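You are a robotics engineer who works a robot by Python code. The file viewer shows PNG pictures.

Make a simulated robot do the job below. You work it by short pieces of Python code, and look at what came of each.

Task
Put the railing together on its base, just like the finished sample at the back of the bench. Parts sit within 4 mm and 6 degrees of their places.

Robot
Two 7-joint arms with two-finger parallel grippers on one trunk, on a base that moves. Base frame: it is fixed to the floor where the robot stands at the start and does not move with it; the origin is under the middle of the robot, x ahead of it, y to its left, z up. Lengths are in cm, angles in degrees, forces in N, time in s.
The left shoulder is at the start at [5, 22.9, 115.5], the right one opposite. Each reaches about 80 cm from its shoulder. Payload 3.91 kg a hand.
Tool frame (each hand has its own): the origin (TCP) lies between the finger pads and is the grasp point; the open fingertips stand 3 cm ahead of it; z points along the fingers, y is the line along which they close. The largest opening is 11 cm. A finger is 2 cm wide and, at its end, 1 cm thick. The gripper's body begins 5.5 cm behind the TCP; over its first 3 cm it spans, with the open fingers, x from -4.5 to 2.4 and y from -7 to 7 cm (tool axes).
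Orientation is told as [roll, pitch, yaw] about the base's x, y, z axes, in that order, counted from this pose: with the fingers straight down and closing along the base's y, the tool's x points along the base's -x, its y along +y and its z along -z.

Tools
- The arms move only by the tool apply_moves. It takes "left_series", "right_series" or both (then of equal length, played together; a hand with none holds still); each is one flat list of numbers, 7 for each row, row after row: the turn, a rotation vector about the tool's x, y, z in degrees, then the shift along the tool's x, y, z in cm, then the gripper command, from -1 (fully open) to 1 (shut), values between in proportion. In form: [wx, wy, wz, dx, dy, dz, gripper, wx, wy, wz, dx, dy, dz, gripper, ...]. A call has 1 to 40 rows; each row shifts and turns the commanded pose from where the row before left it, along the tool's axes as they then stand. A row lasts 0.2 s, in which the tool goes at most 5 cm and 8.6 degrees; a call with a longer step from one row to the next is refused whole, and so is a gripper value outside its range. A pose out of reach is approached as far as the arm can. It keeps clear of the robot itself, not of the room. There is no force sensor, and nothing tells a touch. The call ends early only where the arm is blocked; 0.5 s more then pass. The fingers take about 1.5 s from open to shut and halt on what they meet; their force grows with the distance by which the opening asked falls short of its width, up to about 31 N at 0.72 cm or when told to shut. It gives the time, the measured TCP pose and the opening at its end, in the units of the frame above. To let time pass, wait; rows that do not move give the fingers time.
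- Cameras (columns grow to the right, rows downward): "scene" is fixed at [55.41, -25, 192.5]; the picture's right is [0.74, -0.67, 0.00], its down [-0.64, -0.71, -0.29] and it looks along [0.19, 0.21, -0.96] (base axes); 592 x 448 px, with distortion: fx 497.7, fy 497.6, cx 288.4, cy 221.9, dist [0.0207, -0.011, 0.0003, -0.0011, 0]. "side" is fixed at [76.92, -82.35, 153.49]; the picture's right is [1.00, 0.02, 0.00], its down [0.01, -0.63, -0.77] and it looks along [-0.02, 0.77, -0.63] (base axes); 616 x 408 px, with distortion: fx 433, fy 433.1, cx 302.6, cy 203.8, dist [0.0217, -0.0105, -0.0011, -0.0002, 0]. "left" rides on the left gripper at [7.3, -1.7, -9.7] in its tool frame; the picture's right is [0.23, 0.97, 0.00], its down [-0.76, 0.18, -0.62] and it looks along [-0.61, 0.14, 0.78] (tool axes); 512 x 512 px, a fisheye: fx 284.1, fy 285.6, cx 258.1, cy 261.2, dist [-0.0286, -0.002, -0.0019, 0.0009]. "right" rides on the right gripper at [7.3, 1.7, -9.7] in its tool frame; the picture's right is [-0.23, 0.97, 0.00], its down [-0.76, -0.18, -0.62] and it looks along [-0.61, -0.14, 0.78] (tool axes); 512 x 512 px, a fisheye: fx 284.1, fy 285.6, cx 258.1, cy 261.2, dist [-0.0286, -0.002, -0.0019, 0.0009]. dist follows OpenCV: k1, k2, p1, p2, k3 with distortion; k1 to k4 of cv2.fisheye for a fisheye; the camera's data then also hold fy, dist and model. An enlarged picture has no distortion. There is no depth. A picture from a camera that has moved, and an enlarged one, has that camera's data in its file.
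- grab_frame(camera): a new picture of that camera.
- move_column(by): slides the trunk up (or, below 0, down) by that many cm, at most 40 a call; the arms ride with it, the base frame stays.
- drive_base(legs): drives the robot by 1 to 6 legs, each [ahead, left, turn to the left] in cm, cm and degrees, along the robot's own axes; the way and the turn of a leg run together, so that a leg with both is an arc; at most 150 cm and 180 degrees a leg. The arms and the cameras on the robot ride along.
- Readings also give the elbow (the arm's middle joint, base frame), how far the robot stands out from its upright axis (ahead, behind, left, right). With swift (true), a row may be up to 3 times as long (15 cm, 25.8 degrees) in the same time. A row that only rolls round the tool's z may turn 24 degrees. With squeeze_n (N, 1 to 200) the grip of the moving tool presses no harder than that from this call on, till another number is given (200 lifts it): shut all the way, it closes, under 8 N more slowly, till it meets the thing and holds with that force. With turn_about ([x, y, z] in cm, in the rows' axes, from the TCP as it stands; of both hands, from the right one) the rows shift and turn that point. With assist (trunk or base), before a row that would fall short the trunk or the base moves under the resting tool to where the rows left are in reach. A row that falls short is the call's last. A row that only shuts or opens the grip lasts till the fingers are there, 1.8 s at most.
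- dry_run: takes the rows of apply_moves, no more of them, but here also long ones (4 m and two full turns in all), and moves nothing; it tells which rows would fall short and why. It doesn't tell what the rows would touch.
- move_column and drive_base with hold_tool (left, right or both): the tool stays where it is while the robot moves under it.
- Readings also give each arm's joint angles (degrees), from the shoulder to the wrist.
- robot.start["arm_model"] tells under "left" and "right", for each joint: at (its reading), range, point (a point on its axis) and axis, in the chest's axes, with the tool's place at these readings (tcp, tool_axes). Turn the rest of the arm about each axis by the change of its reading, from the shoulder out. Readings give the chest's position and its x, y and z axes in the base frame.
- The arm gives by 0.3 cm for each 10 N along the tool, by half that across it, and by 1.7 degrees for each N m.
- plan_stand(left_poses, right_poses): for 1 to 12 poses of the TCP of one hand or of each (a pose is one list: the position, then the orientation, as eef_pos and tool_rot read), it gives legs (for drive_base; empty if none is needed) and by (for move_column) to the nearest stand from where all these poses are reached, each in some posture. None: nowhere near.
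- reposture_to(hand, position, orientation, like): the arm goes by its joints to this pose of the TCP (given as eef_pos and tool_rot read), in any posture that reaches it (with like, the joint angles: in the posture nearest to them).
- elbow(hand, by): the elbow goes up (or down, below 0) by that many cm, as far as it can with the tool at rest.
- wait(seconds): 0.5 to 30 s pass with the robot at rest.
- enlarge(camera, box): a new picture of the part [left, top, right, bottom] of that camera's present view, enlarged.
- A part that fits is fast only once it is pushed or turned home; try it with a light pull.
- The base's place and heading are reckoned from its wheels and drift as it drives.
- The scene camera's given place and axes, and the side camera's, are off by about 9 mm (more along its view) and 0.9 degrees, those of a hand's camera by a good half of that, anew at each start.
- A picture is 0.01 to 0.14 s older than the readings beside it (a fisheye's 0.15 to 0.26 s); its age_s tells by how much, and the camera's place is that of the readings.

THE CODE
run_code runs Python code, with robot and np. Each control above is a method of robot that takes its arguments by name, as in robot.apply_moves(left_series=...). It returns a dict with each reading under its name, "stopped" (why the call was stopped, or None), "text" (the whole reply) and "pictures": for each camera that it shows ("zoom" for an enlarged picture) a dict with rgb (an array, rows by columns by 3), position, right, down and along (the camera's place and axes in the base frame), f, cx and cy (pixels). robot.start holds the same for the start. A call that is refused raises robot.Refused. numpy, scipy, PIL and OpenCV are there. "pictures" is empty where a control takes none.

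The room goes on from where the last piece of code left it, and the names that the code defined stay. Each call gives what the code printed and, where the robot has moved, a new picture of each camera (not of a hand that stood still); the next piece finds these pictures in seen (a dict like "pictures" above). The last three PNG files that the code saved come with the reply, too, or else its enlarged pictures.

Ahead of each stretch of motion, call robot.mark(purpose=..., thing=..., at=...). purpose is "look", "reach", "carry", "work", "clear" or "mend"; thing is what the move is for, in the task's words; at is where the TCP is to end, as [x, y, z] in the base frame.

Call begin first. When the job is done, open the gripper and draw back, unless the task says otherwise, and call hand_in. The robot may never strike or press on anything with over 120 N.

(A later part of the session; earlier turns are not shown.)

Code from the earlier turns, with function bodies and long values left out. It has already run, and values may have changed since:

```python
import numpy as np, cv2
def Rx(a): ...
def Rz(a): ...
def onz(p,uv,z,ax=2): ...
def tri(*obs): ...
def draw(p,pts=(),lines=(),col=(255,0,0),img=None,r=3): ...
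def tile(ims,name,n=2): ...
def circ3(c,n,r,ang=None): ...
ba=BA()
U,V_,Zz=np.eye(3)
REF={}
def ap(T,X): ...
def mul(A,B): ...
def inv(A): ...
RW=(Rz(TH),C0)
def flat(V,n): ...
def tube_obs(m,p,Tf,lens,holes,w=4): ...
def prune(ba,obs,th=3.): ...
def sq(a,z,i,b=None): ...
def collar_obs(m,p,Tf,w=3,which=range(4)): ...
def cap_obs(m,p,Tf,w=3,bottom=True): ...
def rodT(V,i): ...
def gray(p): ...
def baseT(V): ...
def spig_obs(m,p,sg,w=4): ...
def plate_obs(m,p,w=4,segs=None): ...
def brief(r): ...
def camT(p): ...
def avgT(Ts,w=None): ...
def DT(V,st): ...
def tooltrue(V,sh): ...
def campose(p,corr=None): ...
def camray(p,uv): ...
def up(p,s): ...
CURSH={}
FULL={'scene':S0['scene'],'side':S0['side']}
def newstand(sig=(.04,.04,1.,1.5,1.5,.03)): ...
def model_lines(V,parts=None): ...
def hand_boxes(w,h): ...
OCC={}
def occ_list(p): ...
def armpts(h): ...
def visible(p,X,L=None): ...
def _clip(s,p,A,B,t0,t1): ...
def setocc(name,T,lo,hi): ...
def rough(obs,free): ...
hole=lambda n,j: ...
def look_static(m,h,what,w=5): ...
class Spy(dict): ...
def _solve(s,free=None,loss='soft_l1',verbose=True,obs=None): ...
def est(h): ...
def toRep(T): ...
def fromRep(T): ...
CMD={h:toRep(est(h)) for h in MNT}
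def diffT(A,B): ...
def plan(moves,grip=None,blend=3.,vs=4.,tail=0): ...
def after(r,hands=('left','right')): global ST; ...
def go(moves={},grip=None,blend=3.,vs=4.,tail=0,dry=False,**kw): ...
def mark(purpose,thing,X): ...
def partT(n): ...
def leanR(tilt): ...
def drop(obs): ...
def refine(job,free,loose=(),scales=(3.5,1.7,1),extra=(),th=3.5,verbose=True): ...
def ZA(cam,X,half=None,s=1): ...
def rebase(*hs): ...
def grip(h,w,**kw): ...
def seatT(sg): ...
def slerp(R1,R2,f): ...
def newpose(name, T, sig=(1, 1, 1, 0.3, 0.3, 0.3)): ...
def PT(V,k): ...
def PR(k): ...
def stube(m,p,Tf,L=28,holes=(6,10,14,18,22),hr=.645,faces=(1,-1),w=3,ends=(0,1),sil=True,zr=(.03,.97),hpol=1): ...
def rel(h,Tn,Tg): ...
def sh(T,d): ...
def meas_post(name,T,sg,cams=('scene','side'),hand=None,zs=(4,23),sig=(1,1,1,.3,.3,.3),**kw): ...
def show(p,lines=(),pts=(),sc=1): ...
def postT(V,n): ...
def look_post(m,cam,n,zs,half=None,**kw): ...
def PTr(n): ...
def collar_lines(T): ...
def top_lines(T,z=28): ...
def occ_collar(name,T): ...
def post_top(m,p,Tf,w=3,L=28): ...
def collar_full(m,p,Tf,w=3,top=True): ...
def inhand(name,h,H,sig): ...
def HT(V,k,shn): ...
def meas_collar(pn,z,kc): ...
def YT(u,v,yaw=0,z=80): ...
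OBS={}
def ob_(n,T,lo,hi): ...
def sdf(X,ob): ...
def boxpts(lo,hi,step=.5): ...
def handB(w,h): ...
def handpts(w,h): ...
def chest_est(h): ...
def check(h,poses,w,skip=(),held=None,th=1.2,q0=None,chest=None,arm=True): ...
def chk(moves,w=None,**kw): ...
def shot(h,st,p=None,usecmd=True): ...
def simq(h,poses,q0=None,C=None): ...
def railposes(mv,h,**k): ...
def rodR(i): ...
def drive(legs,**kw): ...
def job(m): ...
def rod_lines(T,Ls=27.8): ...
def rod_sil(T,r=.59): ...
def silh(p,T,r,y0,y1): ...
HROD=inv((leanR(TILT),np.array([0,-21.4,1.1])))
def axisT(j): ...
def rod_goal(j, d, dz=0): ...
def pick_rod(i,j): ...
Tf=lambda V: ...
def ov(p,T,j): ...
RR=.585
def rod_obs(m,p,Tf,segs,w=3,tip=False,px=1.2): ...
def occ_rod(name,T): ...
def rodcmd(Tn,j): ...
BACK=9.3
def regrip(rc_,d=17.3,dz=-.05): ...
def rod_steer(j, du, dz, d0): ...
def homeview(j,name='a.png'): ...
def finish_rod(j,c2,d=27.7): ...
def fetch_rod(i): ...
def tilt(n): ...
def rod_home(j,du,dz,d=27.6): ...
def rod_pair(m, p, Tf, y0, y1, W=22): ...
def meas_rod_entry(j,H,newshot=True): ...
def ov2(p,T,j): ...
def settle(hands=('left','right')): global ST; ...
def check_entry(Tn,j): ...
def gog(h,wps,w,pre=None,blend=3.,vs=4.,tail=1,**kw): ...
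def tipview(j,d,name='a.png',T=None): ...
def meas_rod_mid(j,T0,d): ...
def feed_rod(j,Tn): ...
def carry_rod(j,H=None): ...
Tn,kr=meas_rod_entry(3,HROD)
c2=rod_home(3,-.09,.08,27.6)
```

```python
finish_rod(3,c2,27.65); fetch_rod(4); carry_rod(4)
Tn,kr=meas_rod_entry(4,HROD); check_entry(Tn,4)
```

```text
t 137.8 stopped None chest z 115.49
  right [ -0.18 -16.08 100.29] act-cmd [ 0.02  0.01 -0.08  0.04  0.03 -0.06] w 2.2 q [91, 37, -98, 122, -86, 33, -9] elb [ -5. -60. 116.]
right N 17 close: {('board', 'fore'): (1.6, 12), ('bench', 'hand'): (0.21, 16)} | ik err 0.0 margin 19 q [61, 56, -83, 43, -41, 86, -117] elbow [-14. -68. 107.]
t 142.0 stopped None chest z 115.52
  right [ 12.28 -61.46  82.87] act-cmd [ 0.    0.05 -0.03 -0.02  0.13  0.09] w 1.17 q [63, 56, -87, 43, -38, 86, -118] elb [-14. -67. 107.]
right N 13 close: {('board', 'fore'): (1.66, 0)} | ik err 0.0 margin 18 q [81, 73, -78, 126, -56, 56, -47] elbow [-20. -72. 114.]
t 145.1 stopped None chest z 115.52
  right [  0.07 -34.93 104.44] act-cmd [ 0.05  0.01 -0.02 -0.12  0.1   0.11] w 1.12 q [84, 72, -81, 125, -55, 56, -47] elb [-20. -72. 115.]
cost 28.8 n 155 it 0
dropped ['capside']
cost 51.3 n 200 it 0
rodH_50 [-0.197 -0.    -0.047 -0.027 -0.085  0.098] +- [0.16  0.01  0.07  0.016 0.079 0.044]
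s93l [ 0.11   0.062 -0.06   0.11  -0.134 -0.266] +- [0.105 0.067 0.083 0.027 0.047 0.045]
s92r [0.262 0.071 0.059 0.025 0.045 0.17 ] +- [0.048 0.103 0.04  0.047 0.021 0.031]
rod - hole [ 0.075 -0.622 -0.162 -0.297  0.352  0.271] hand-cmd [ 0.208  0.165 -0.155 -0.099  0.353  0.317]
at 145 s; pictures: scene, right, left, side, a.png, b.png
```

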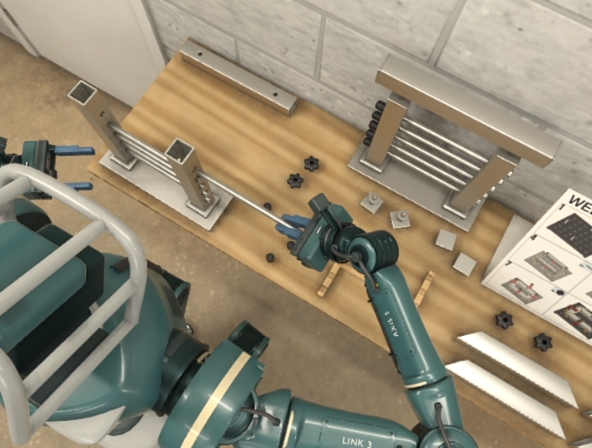

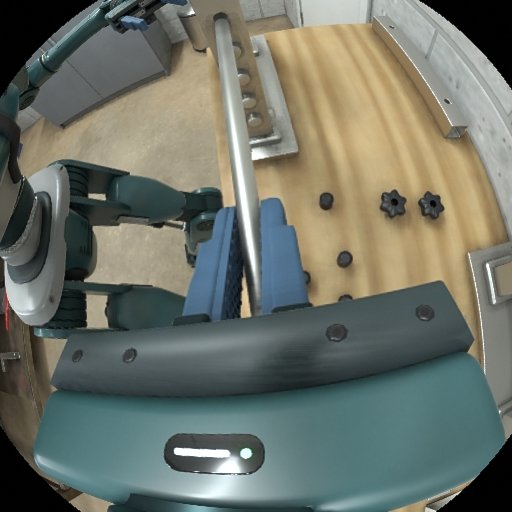

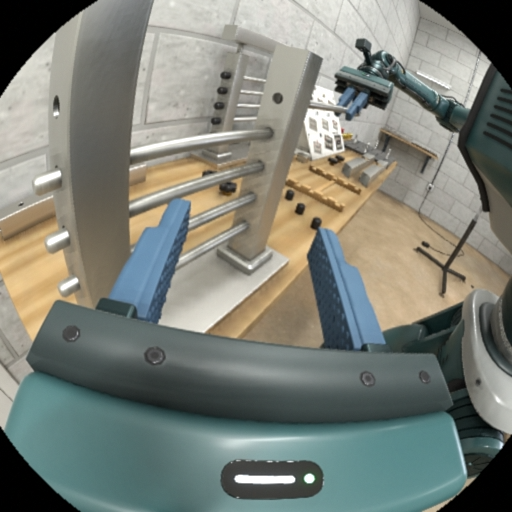

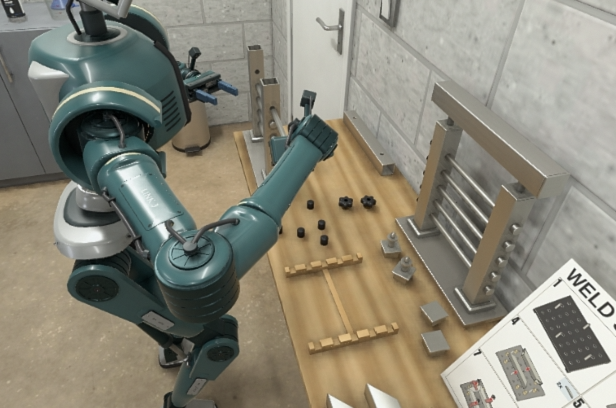

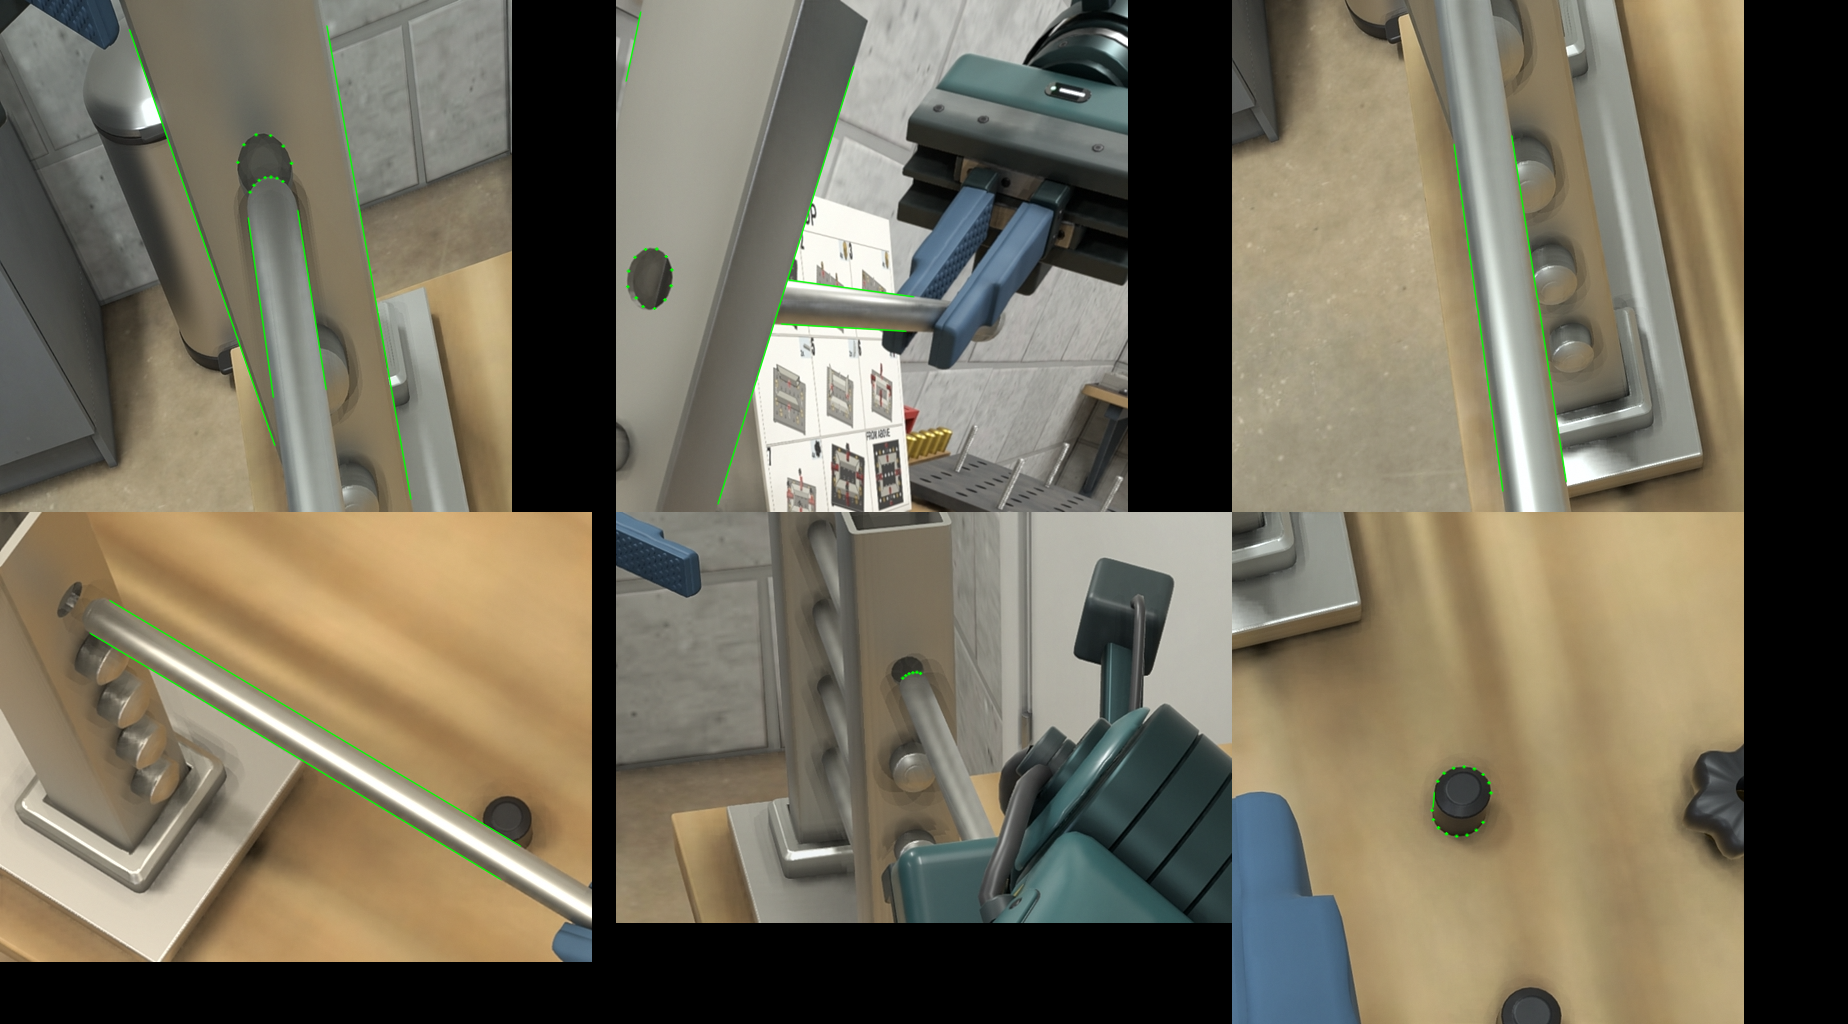

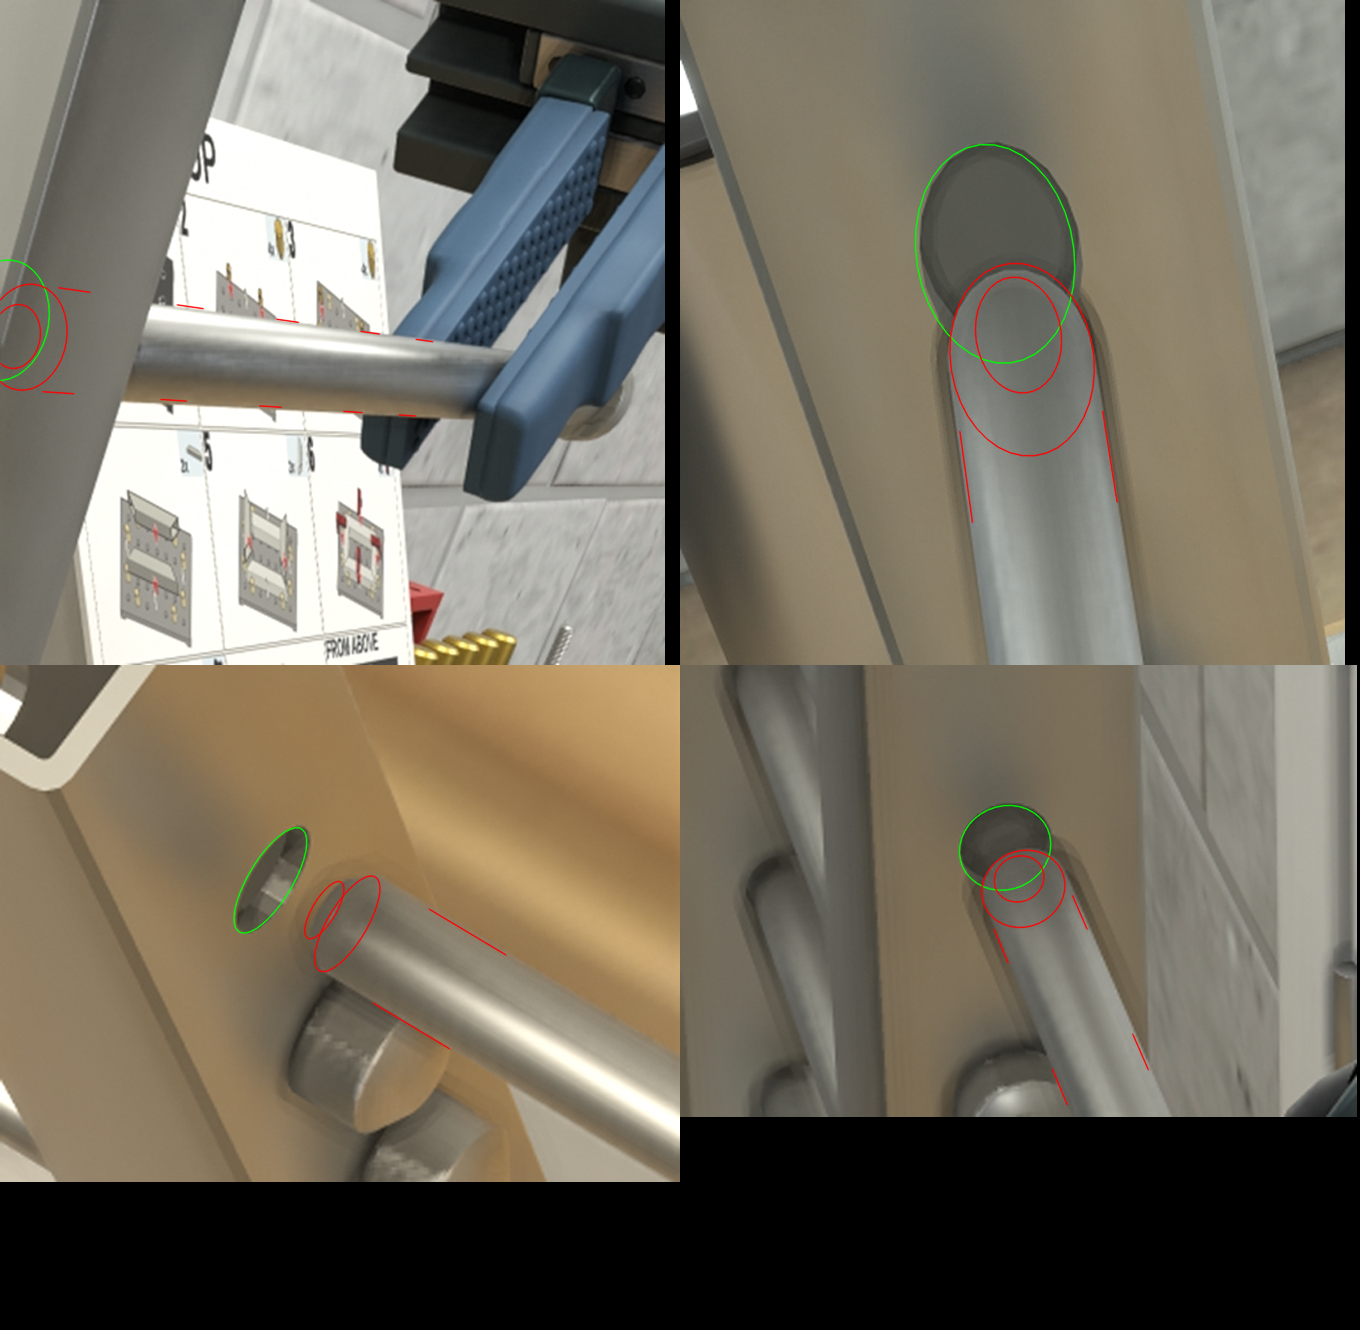

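```python
import inspect
Tm=feed_rod(4,Tn)
```

```text
t 146.5 stopped None chest z 115.31
  right [  0.   -33.82 104.43] act-cmd [ 0.17 -0.51 -0.09 -0.29 -0.12 -0.14] w 1.12 q [88, 71, -84, 127, -56, 53, -45] elb [-19. -72. 115.]
PR tilt [-0.09  0.07  0.09]
t 149.8 stopped None chest z 115.88
  right [ -0.11 -16.96 104.47] act-cmd [ 0.08  0.05 -0.04  0.11  0.04 -0.07] w 2.71 q [92, 39, -90, 123, -82, 40, -10] elb [ -6. -61. 117.]
PR tilt [-0.08 -0.29 -0.76]
t 152.0 stopped None chest z 115.88
  right [ -0.15 -26.4  104.49] act-cmd [ 0.05 -0.01 -0.07 -0.04 -0.19 -0.06] w 0.01 q [87, 58, -85, 128, -69, 46, -28] elb [-13. -68. 115.]
t 153.3 stopped None chest z 115.48
  right [ -0.17 -22.34 104.48] act-cmd [ 0.05  0.05 -0.06 -0.02 -0.18 -0.09] w 0.01 q [90, 50, -88, 126, -74, 43, -20] elb [ -9. -66. 116.]
PR tilt [-0.16  0.11 -0.81]
cost 35.3 n 31 it 2
dropped ['rodpair', 'rodpair']
left [ 0.391 -0.004  0.353  0.015  0.343  0.095]
rod - axis [ 0.018  0.362 -0.125 -0.338 -0.001 -0.064] sd [0.181 0.01  0.134 0.025 0.13  0.039]
at 153 s; pictures: scene, right, side, a.png, b.png
```

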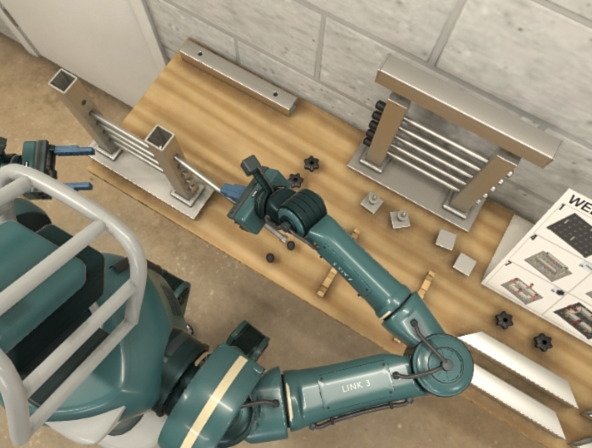

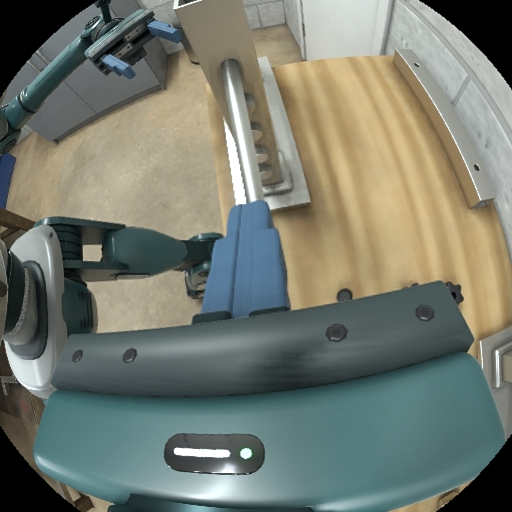

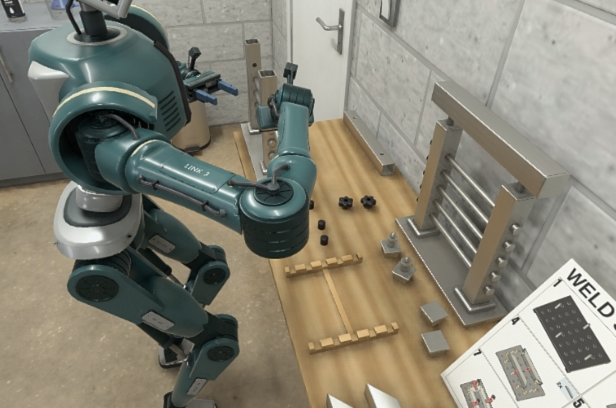

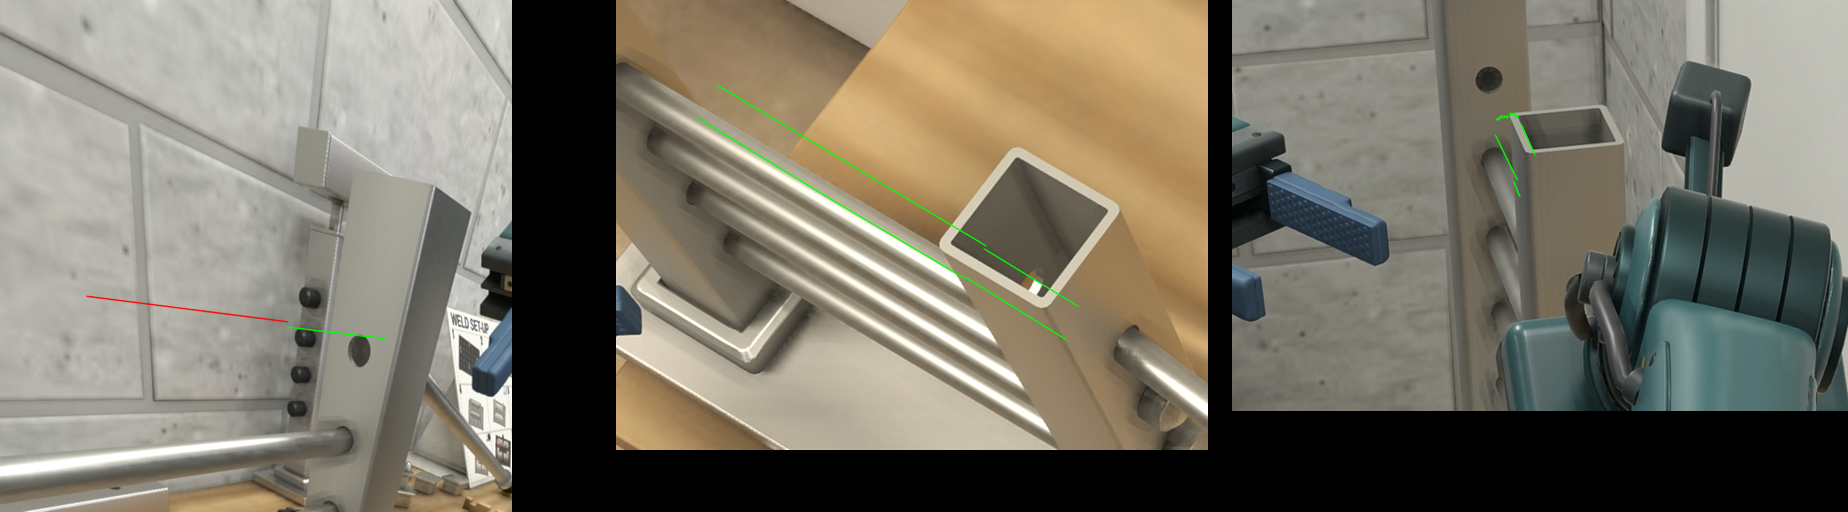

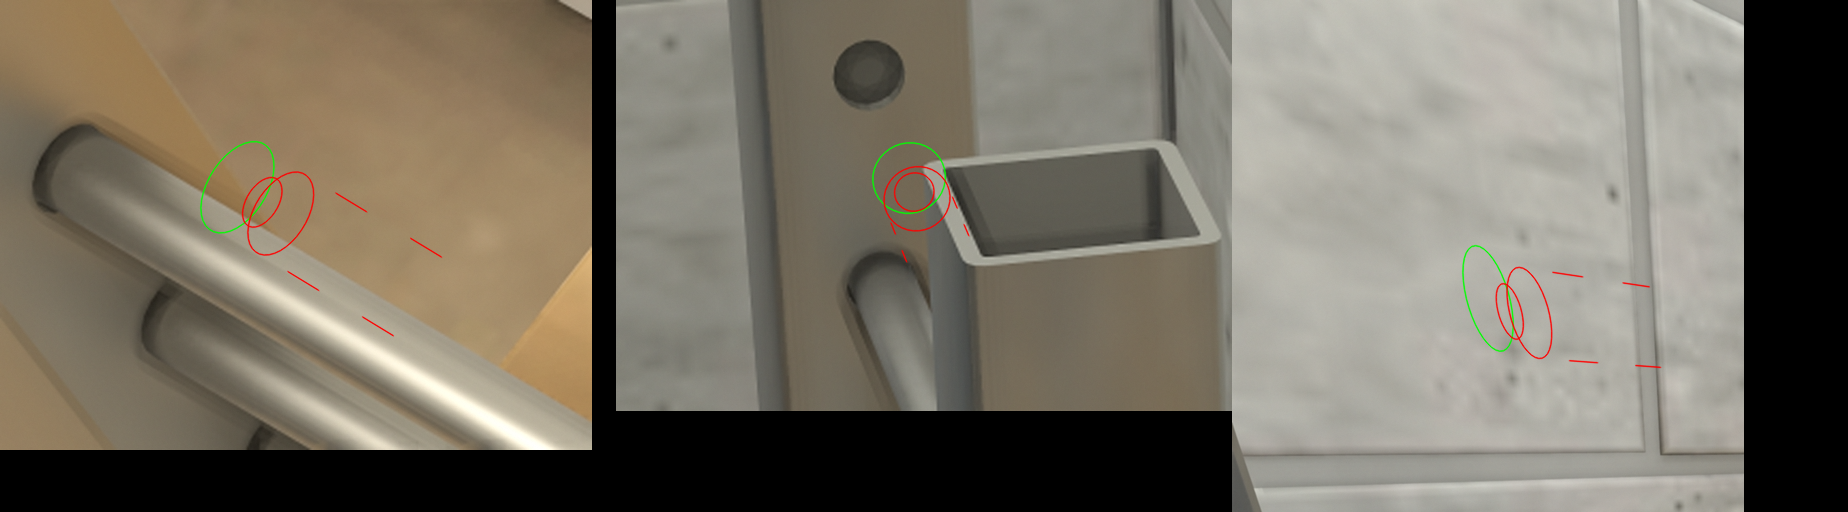

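```python
a=ZA('scene',ap(RW,[0,-22,98]),70)
b=ZA('left',ap(RW,[0,-22,98]),90)
c=ZA('side',ap(RW,[0,-22,98]),70)
d_=ZA('right',ap(RW,[0,-13,103]),90)
tile([a['rgb'],b['rgb']],'a.png',2); tile([c['rgb'],d_['rgb']],'b.png',2)
print(HROD,BACK)
```

```text
(array([[ 0.   ,  0.643,  0.766],
       [ 1.   , -0.   ,  0.   ],
       [ 0.   ,  0.766, -0.643]]), array([12.913,  0.   , 17.1  ])) 9.3
at 153 s; pictures: a.png, b.png
```

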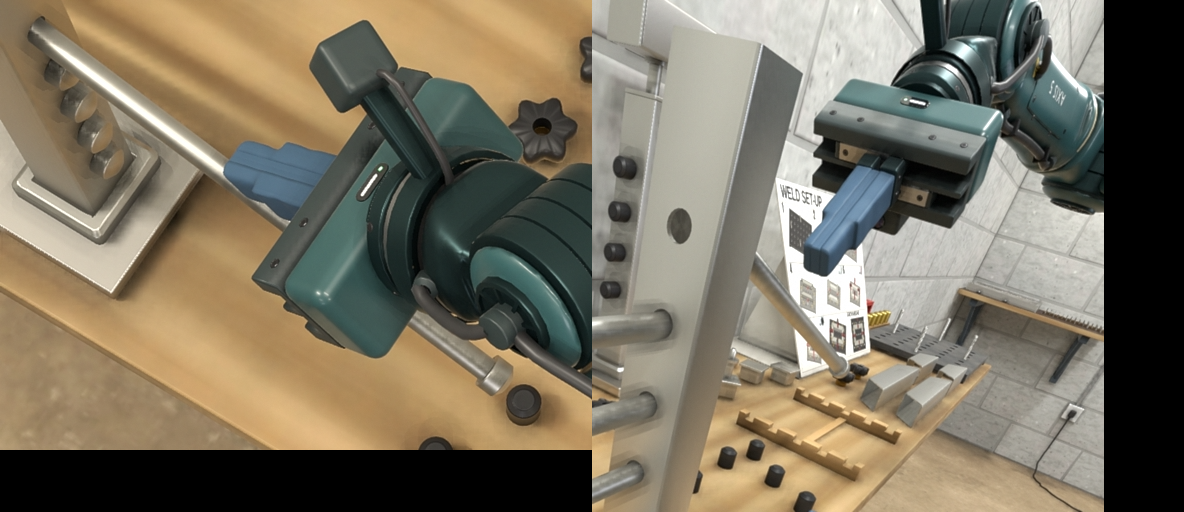

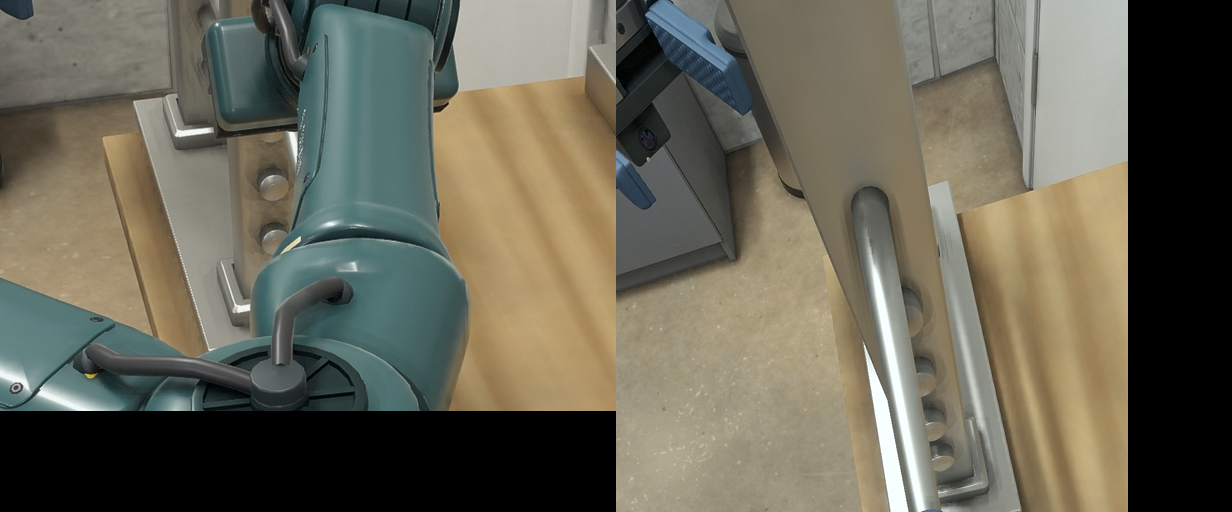

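```python
X,e=tri((a,(495,374)),(b,(249,370))); print(ap(inv(RW),X),e)
print(axisT(4)); print(list(REF.keys()))
```

```text
[ -0.291 -33.231  93.698] [0.25, 0.25]
(array([[ 1.   , -0.002,  0.   ],
       [ 0.002,  1.   ,  0.   ],
       [-0.   ,  0.   ,  1.   ]]), array([ -0.025, -10.831, 103.364]))
[('scene', 'spL'), ('side', 'spL'), ('scene', 'spR'), ('side', 'spR'), ('scene', 'p1a'), ('side', 'p1a'), ('scene', 'p1b'), ('side', 'p1b'), ('scene', 'p2a'), ('side', 'p2a'), ('scene', 'p2b'), ('side', 'p2b'), ('scene', 'ra'), ('side', 'ra'), ('scene', 'rb'), ('side', 'rb'), ('scene', 'colA'), ('side', 'colA'), ('scene', 'colB'), ('side', 'colB'), ('scene', 'caps'), ('side', 'caps'), ('scene', 'sad'), ('side', 'sad'), ('scene', 'plug'), ('side', 'plug'), ('scene', 'tips'), ('side', 'tips'), ('scene', 'heads'), ('side', 'heads'), ('scene', 'sL'), ('side', 'sL'), ('scene', 'sR'), ('side', 'sR'), ('scene', 'sLt'), ('side', 'sLt'), ('scene', 'sRt'), ('side', 'sRt')]
at 153 s; pictures: none, as the robot has not moved
```

```python
settle_needed=False
sl,sr=CURSH['left'],CURSH['right']; ba.v[sl]=np.zeros(6)
def env(m):
    for z in (22,8): look_post(m,'left','PR',[z],50,ends=(1,),zr=(.08,.97),holes=(22,))
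    look_post(m,'left','PL',[20],70,ends=(1,),holes=()); look_static(m,'left',['C01'],3); look_static(m,'left',['rail:-11'],3)
m0=refine(env,[sl],[sl],scales=(4,2,1)); print(ba.v[sl]); drop(m0.new)
for n,sg in (('PL',1),('PR',-1)):
    k,m=meas_post(n,PTr(n),sg,holes=(22,)); print(n,'vs model',diffT(PTr(n),PR(k))); drop(m.new)
al=25.4; A=axisT(4); piv=ap(A,[0,-1.87,0])
def hang(al,dep,yaw=0):
    R=A[0]@Rz(yaw)@Rx(al); return (R,piv+R@np.array([0,dep,0]))
T0=hang(al,4.1); T=mul(RW,T0)
ims=[]
for cam,y,hf in [('scene',-27,16),('left',-27,16),('right',-5,40),('scene',-2,16),('left',-10,40),('side',-27,30)]:
    p=ZA(cam,ap(T,[0,y,0]),hf)
    ims.append(draw(p,lines=[l for y in np.arange(-.3,-27,-2) for l in silh(p,T,RR,y,y-.7)]+[ap(T,circ3([0,yy,0],V_,r)) for yy,r in [(-.3,RR),(0,.35),(-27.65,.925),(-28.6,.925)]]))
tile(ims,'a.png',3)
```

```text
cost 68.3 n 74 it 3
dropped ['sil0', 'far']
[ 0.248  0.087  0.387 -0.014  0.232  0.031]
cost 86.1 n 54 it 4
dropped ['sil1', 'sil3', 'sil1', 'end12', 'sil1', 'end12']
PL - seat [-0.33  -0.058  0.344  0.028  0.145  0.106]
PL vs model [-0.366 -0.078  0.344  0.028  0.145  0.489]
cost 49.3 n 38 it 3
dropped ['end02', 'end12', 'sil3', 'end10', 'end12', 'sil3']
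PR - seat [ 0.191  0.258  0.491  0.853 -0.298  0.807]
PR vs model [ 0.162  0.218  0.491  0.853 -0.298  0.712]
at 153 s; pictures: a.png
```

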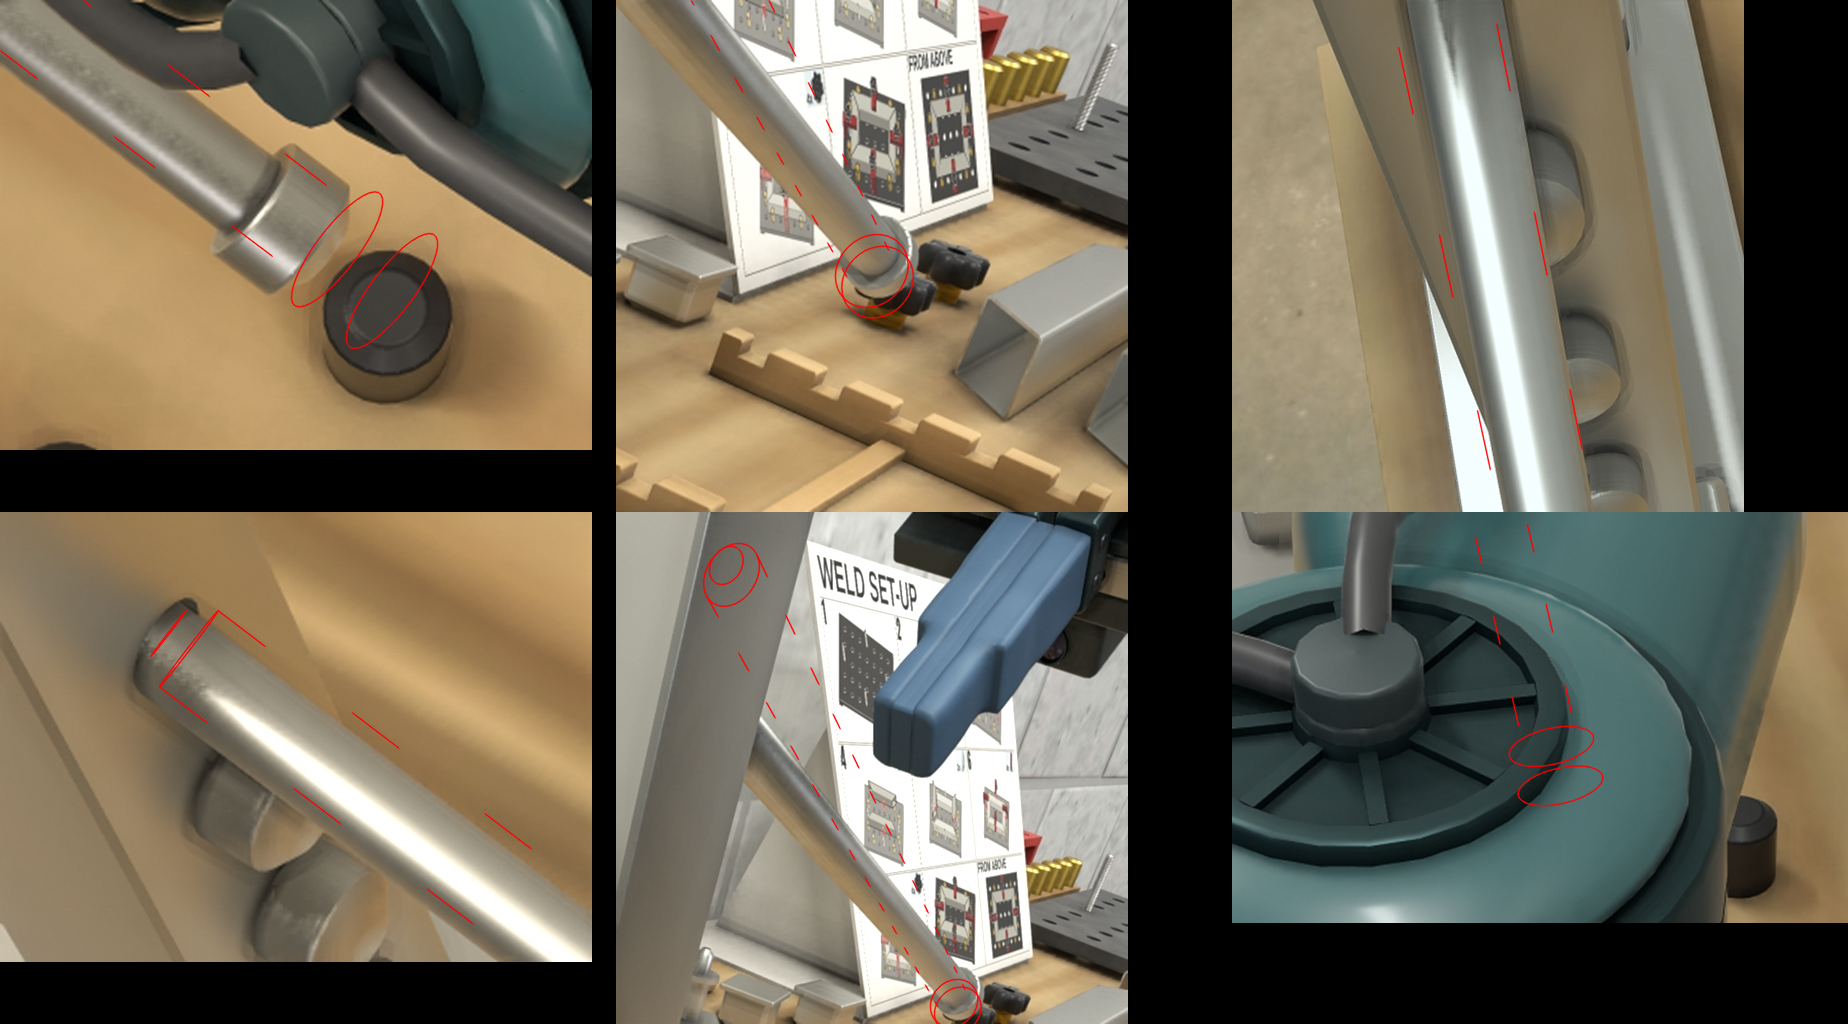

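```python
def postlines(T):
    c=np.array([[2,2],[2,-2],[-2,-2],[-2,2],[2,2]],float)
    L=[ap(T,np.c_[c,np.full(5,28.)])]+[ap(T,[[x,y,1.5],[x,y,28]]) for x,y in c[:4]]
    L+=[ap(T,circ3([0,s*2,6+4*j],V_,.645)) for j in range(5) for s in (-1,1)]
    return L
def baselines():
    B=baseT(ba.v); c=np.array([[5,16],[5,-16],[-5,-16],[-5,16],[5,16]],float); return [ap(B,np.c_[c,np.full(5,z)]) for z in (0,1.4)]
print(baseT(ba.v)[1])
ims=[]
for cam,X,hf in [('scene',[0,-11,106],22),('scene',[0,-13,83],30),('scene',[0,11,106],22),('left',[0,-11,104],50),('right',[0,-13,103],60),('side',[0,-11,104],26)]:
    p=ZA(cam,ap(RW,X),hf)
    ims.append(draw(p,lines=postlines(postT(ba.v,'PR'))+postlines(postT(ba.v,'PL'))+baselines()))
tile(ims,'a.png',3)
```

```text
[64.736 25.985 79.975]
at 153 s; pictures: a.png
```

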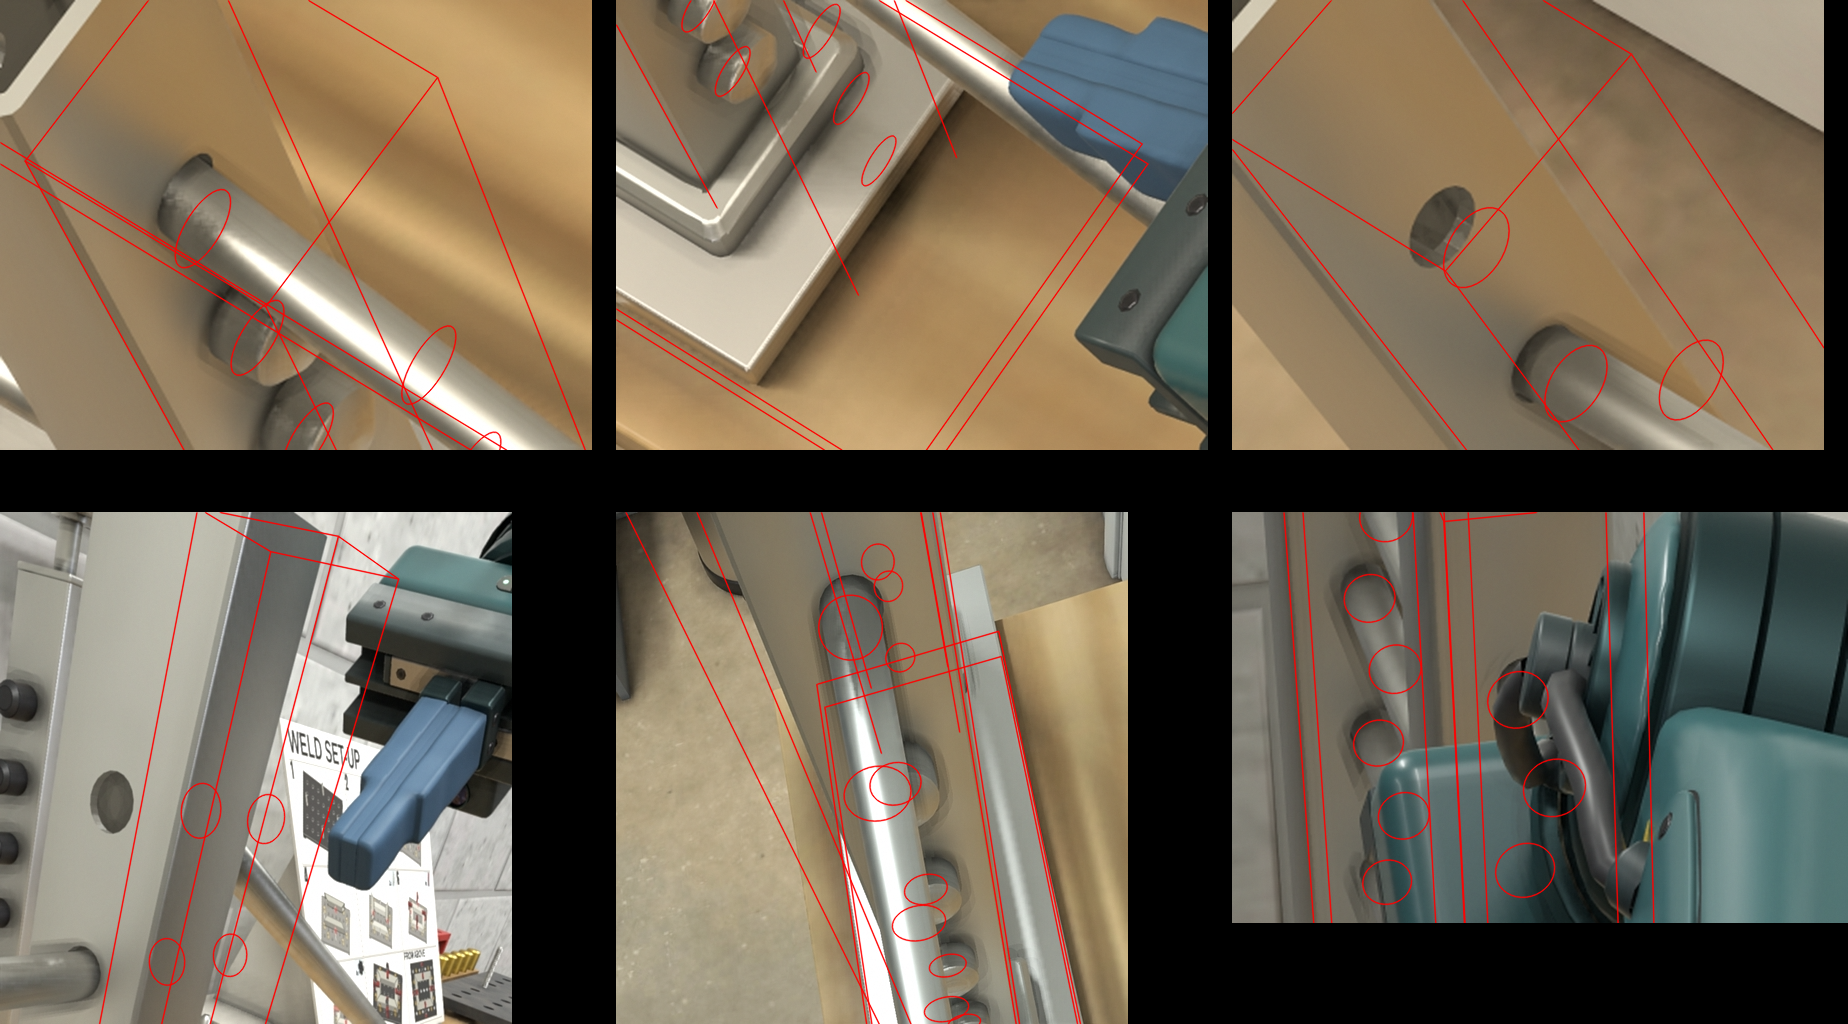

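```python
p=ZA('scene',ap(RW,[0,-13,83]),30)
print(ap(inv(RW),onz(p,(748-616,367),81.4)))
p1=ZA('scene',ap(RW,[0,3,92]),100); p2=ZA('side',ap(RW,[0,5,92]),80)
tile([p1['rgb'],p2['rgb'],FULL['left']['rgb']],'a.png',3)
print(list(OBS.keys())); print([k for k in ba.v if not (k[0]=='s' and k[1].isdigit())])
```

```text
[ -4.575 -11.232  81.4  ]
['bench', 'wall', 'switch', 'base', 'PL', 'PLc', 'PR', 'PRc', 'rail', 'C0', 'C1', 'C2', 'C3', 'C4', 'rackA', 'rackB', 'knob1', 'knob2', 'sad1', 'sad1p', 'sad2', 'sad2p', 'plug1', 'plug2', 'sbase', 'sample', 'mitre', 'board', 'rodin0', 'headin0', 'rodin1', 'headin1', 'rodin2', 'headin2', 'rodin3', 'headin3']
['scene', 'side', 'left', 'right', 'fg', 'zb', 'b1', 'b2', 'b3', 'b4', 'sb1', 'sb4', 'zs', 'sp1', 'sp2', 'zp', 'h10', 'h20', 'h11', 'h21', 'h12', 'h22', 'h13', 'h23', 'h14', 'h24', 'zh', 'hr0', 'hr1', 'zc', 'cap0', 'cap1', 'cap2', 'cap3', 'cap4', 'zcol', 'colA0', 'colA1', 'colA2', 'colA3', 'colB0', 'colB1', 'colB2', 'colB3', 'zpin', 'pin1', 'pin2', 'zpl', 'pl0', 'pl1', 'pl2', 'pl3', 'pl4', 'pl5', 'pl6', 'pl7', 'zt', 'post1', 'post2', 'rail', 'tube', 'plen', 'rlen', 'hole', 'colA', 'colB', 'col', 'cap', 'C0', 'C1', 'C2', 'C3', 'C4', 'rod', 'rod0', 'rod1', 'rod2', 'rod3', 'rod4', 'base', 'bd', 'spig', 'D0', 'D1', 'postL_0', 'postL_1', 'postL_2', 'postL_3', 'postL_4', 'postL_5', 'PL', 'PR', 'colH_6', 'colH_7', 'postH_8', 'postR_9', 'sad1', 'sad2', 'plug1', 'plug2', 'colH_10', 'D2', 'rodH_11', 'rodH_12', 'rod_13', 'PRt_14', 'rod_15', 'PRt_16', 'rod_17', 'PRt_18', 'PL_19', 'PR_20', 'rodH_21', 'PR_22', 'PR_23', 'PR_24', 'rod_25', 'PRt_26', 'PL_27', 'PL_28', 'PR_29', 'PR_30', 'rodH_31', 'rodH_32', 'rodH_33', 'rodH_34', 'PR_35', 'PR_36', 'PR_37', 'rod_38', 'PL_39', 'PL_40', 'PR_41', 'rodH_42', 'PR_43', 'PR_44', 'PR_45', 'rod_46', 'PL_47',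 'PL_48', 'PR_49', 'rodH_50', 'PR_51', 'PR_52', 'PR_53', 'rod_54', 'PL_55', 'PR_56']
at 153 s; pictures: a.png
```

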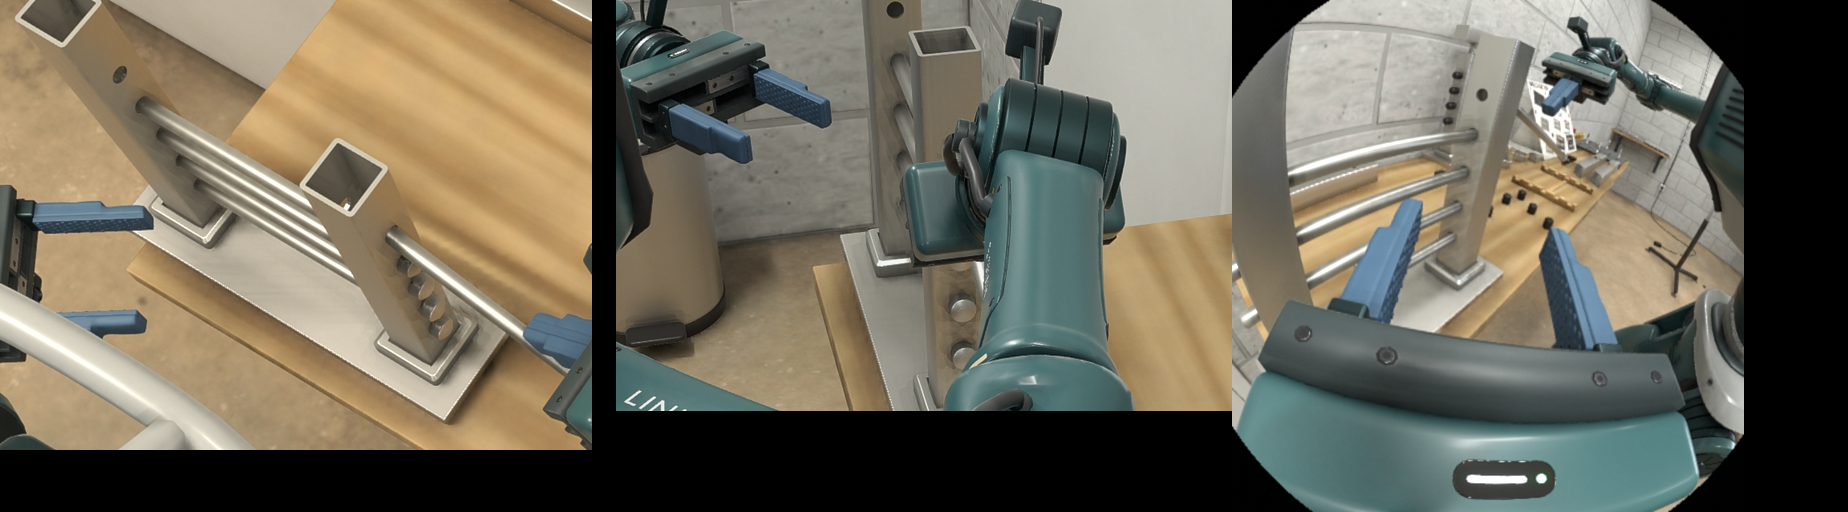

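```python
BASE0=ba.v['base'].copy(); print(BASE0, ba.pr['base'], ba.v['PL'],ba.v['PR'],ba.pr['PL'])
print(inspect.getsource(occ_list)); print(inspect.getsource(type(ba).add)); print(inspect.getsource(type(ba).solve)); print(list(OCC.keys()))
ba.v['base']=BASE0+[.5,4.6,0]
ims=[]
for cam,X,hf in [('scene',[0,-6,106],22),('scene',[0,-8,83],30),('scene',[0,15,106],22),('left',[0,-6,104],50),('right',[0,-8,103],60),('side',[0,-6,106],26)]:
    p=ZA(cam,ap(RW,X),hf)
    ims.append(draw(p,lines=postlines(postT(ba.v,'PR'))+postlines(postT(ba.v,'PL'))+baselines()))
tile(ims,'a.png',3)
```

```text
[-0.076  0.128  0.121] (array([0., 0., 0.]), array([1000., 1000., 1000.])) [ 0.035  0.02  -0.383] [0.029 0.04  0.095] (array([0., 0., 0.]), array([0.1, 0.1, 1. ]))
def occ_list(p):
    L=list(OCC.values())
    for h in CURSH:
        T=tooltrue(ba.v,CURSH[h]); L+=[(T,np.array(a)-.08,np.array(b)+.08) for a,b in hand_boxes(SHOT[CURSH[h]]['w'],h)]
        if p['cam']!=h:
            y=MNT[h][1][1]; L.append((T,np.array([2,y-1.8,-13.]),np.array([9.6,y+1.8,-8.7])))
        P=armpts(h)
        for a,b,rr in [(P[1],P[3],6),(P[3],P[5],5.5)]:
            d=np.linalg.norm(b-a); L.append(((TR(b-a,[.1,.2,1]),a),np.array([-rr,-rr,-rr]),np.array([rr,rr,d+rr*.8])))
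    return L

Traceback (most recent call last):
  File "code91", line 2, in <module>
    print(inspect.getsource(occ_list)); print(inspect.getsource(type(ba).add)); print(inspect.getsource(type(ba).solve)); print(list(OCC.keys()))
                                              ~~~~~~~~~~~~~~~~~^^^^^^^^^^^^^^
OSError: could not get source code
at 153 s; pictures: none, as the robot has not moved
```

```python
print(list(OCC.keys())); print({k:(ap(inv(RW),v[0][1]).round(1),v[1],v[2]) for k,v in OCC.items()})
ba.v['base']=BASE0+[.5,4.6,0]
ims=[]
for cam,X,hf in [('scene',[0,-6,106],22),('scene',[0,-8,83],30),('scene',[0,15,106],22),('left',[0,-6,104],50),('right',[0,-8,103],60),('side',[0,-6,106],26)]:
    p=ZA(cam,ap(RW,X),hf)
    ims.append(draw(p,lines=postlines(postT(ba.v,'PR'))+postlines(postT(ba.v,'PL'))+baselines()))
tile(ims,'a.png',3)
```

```text
['rail', 'sp-1', 'PL', 'PR']
{'rail': (array([31.6,  0.5, 79.9]), array([ -1.8, -15.9,   0. ]), array([ 1.8 , 15.9 ,  3.75])), 'sp-1': (array([-0. , -0. , 79.9]), array([ -1.5, -12.5,   1.2]), array([ 1.5, -9.5,  5. ])), 'PL': (array([-0.1, 11.2, 81.4]), array([-1.85, -1.85,  0.  ]), array([ 1.85,  1.85, 27.9 ])), 'PR': (array([ -0.1, -10.9,  81.4]), array([-1.85, -1.85,  0.  ]), array([ 1.85,  1.85, 27.9 ]))}
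at 153 s; pictures: a.png
```

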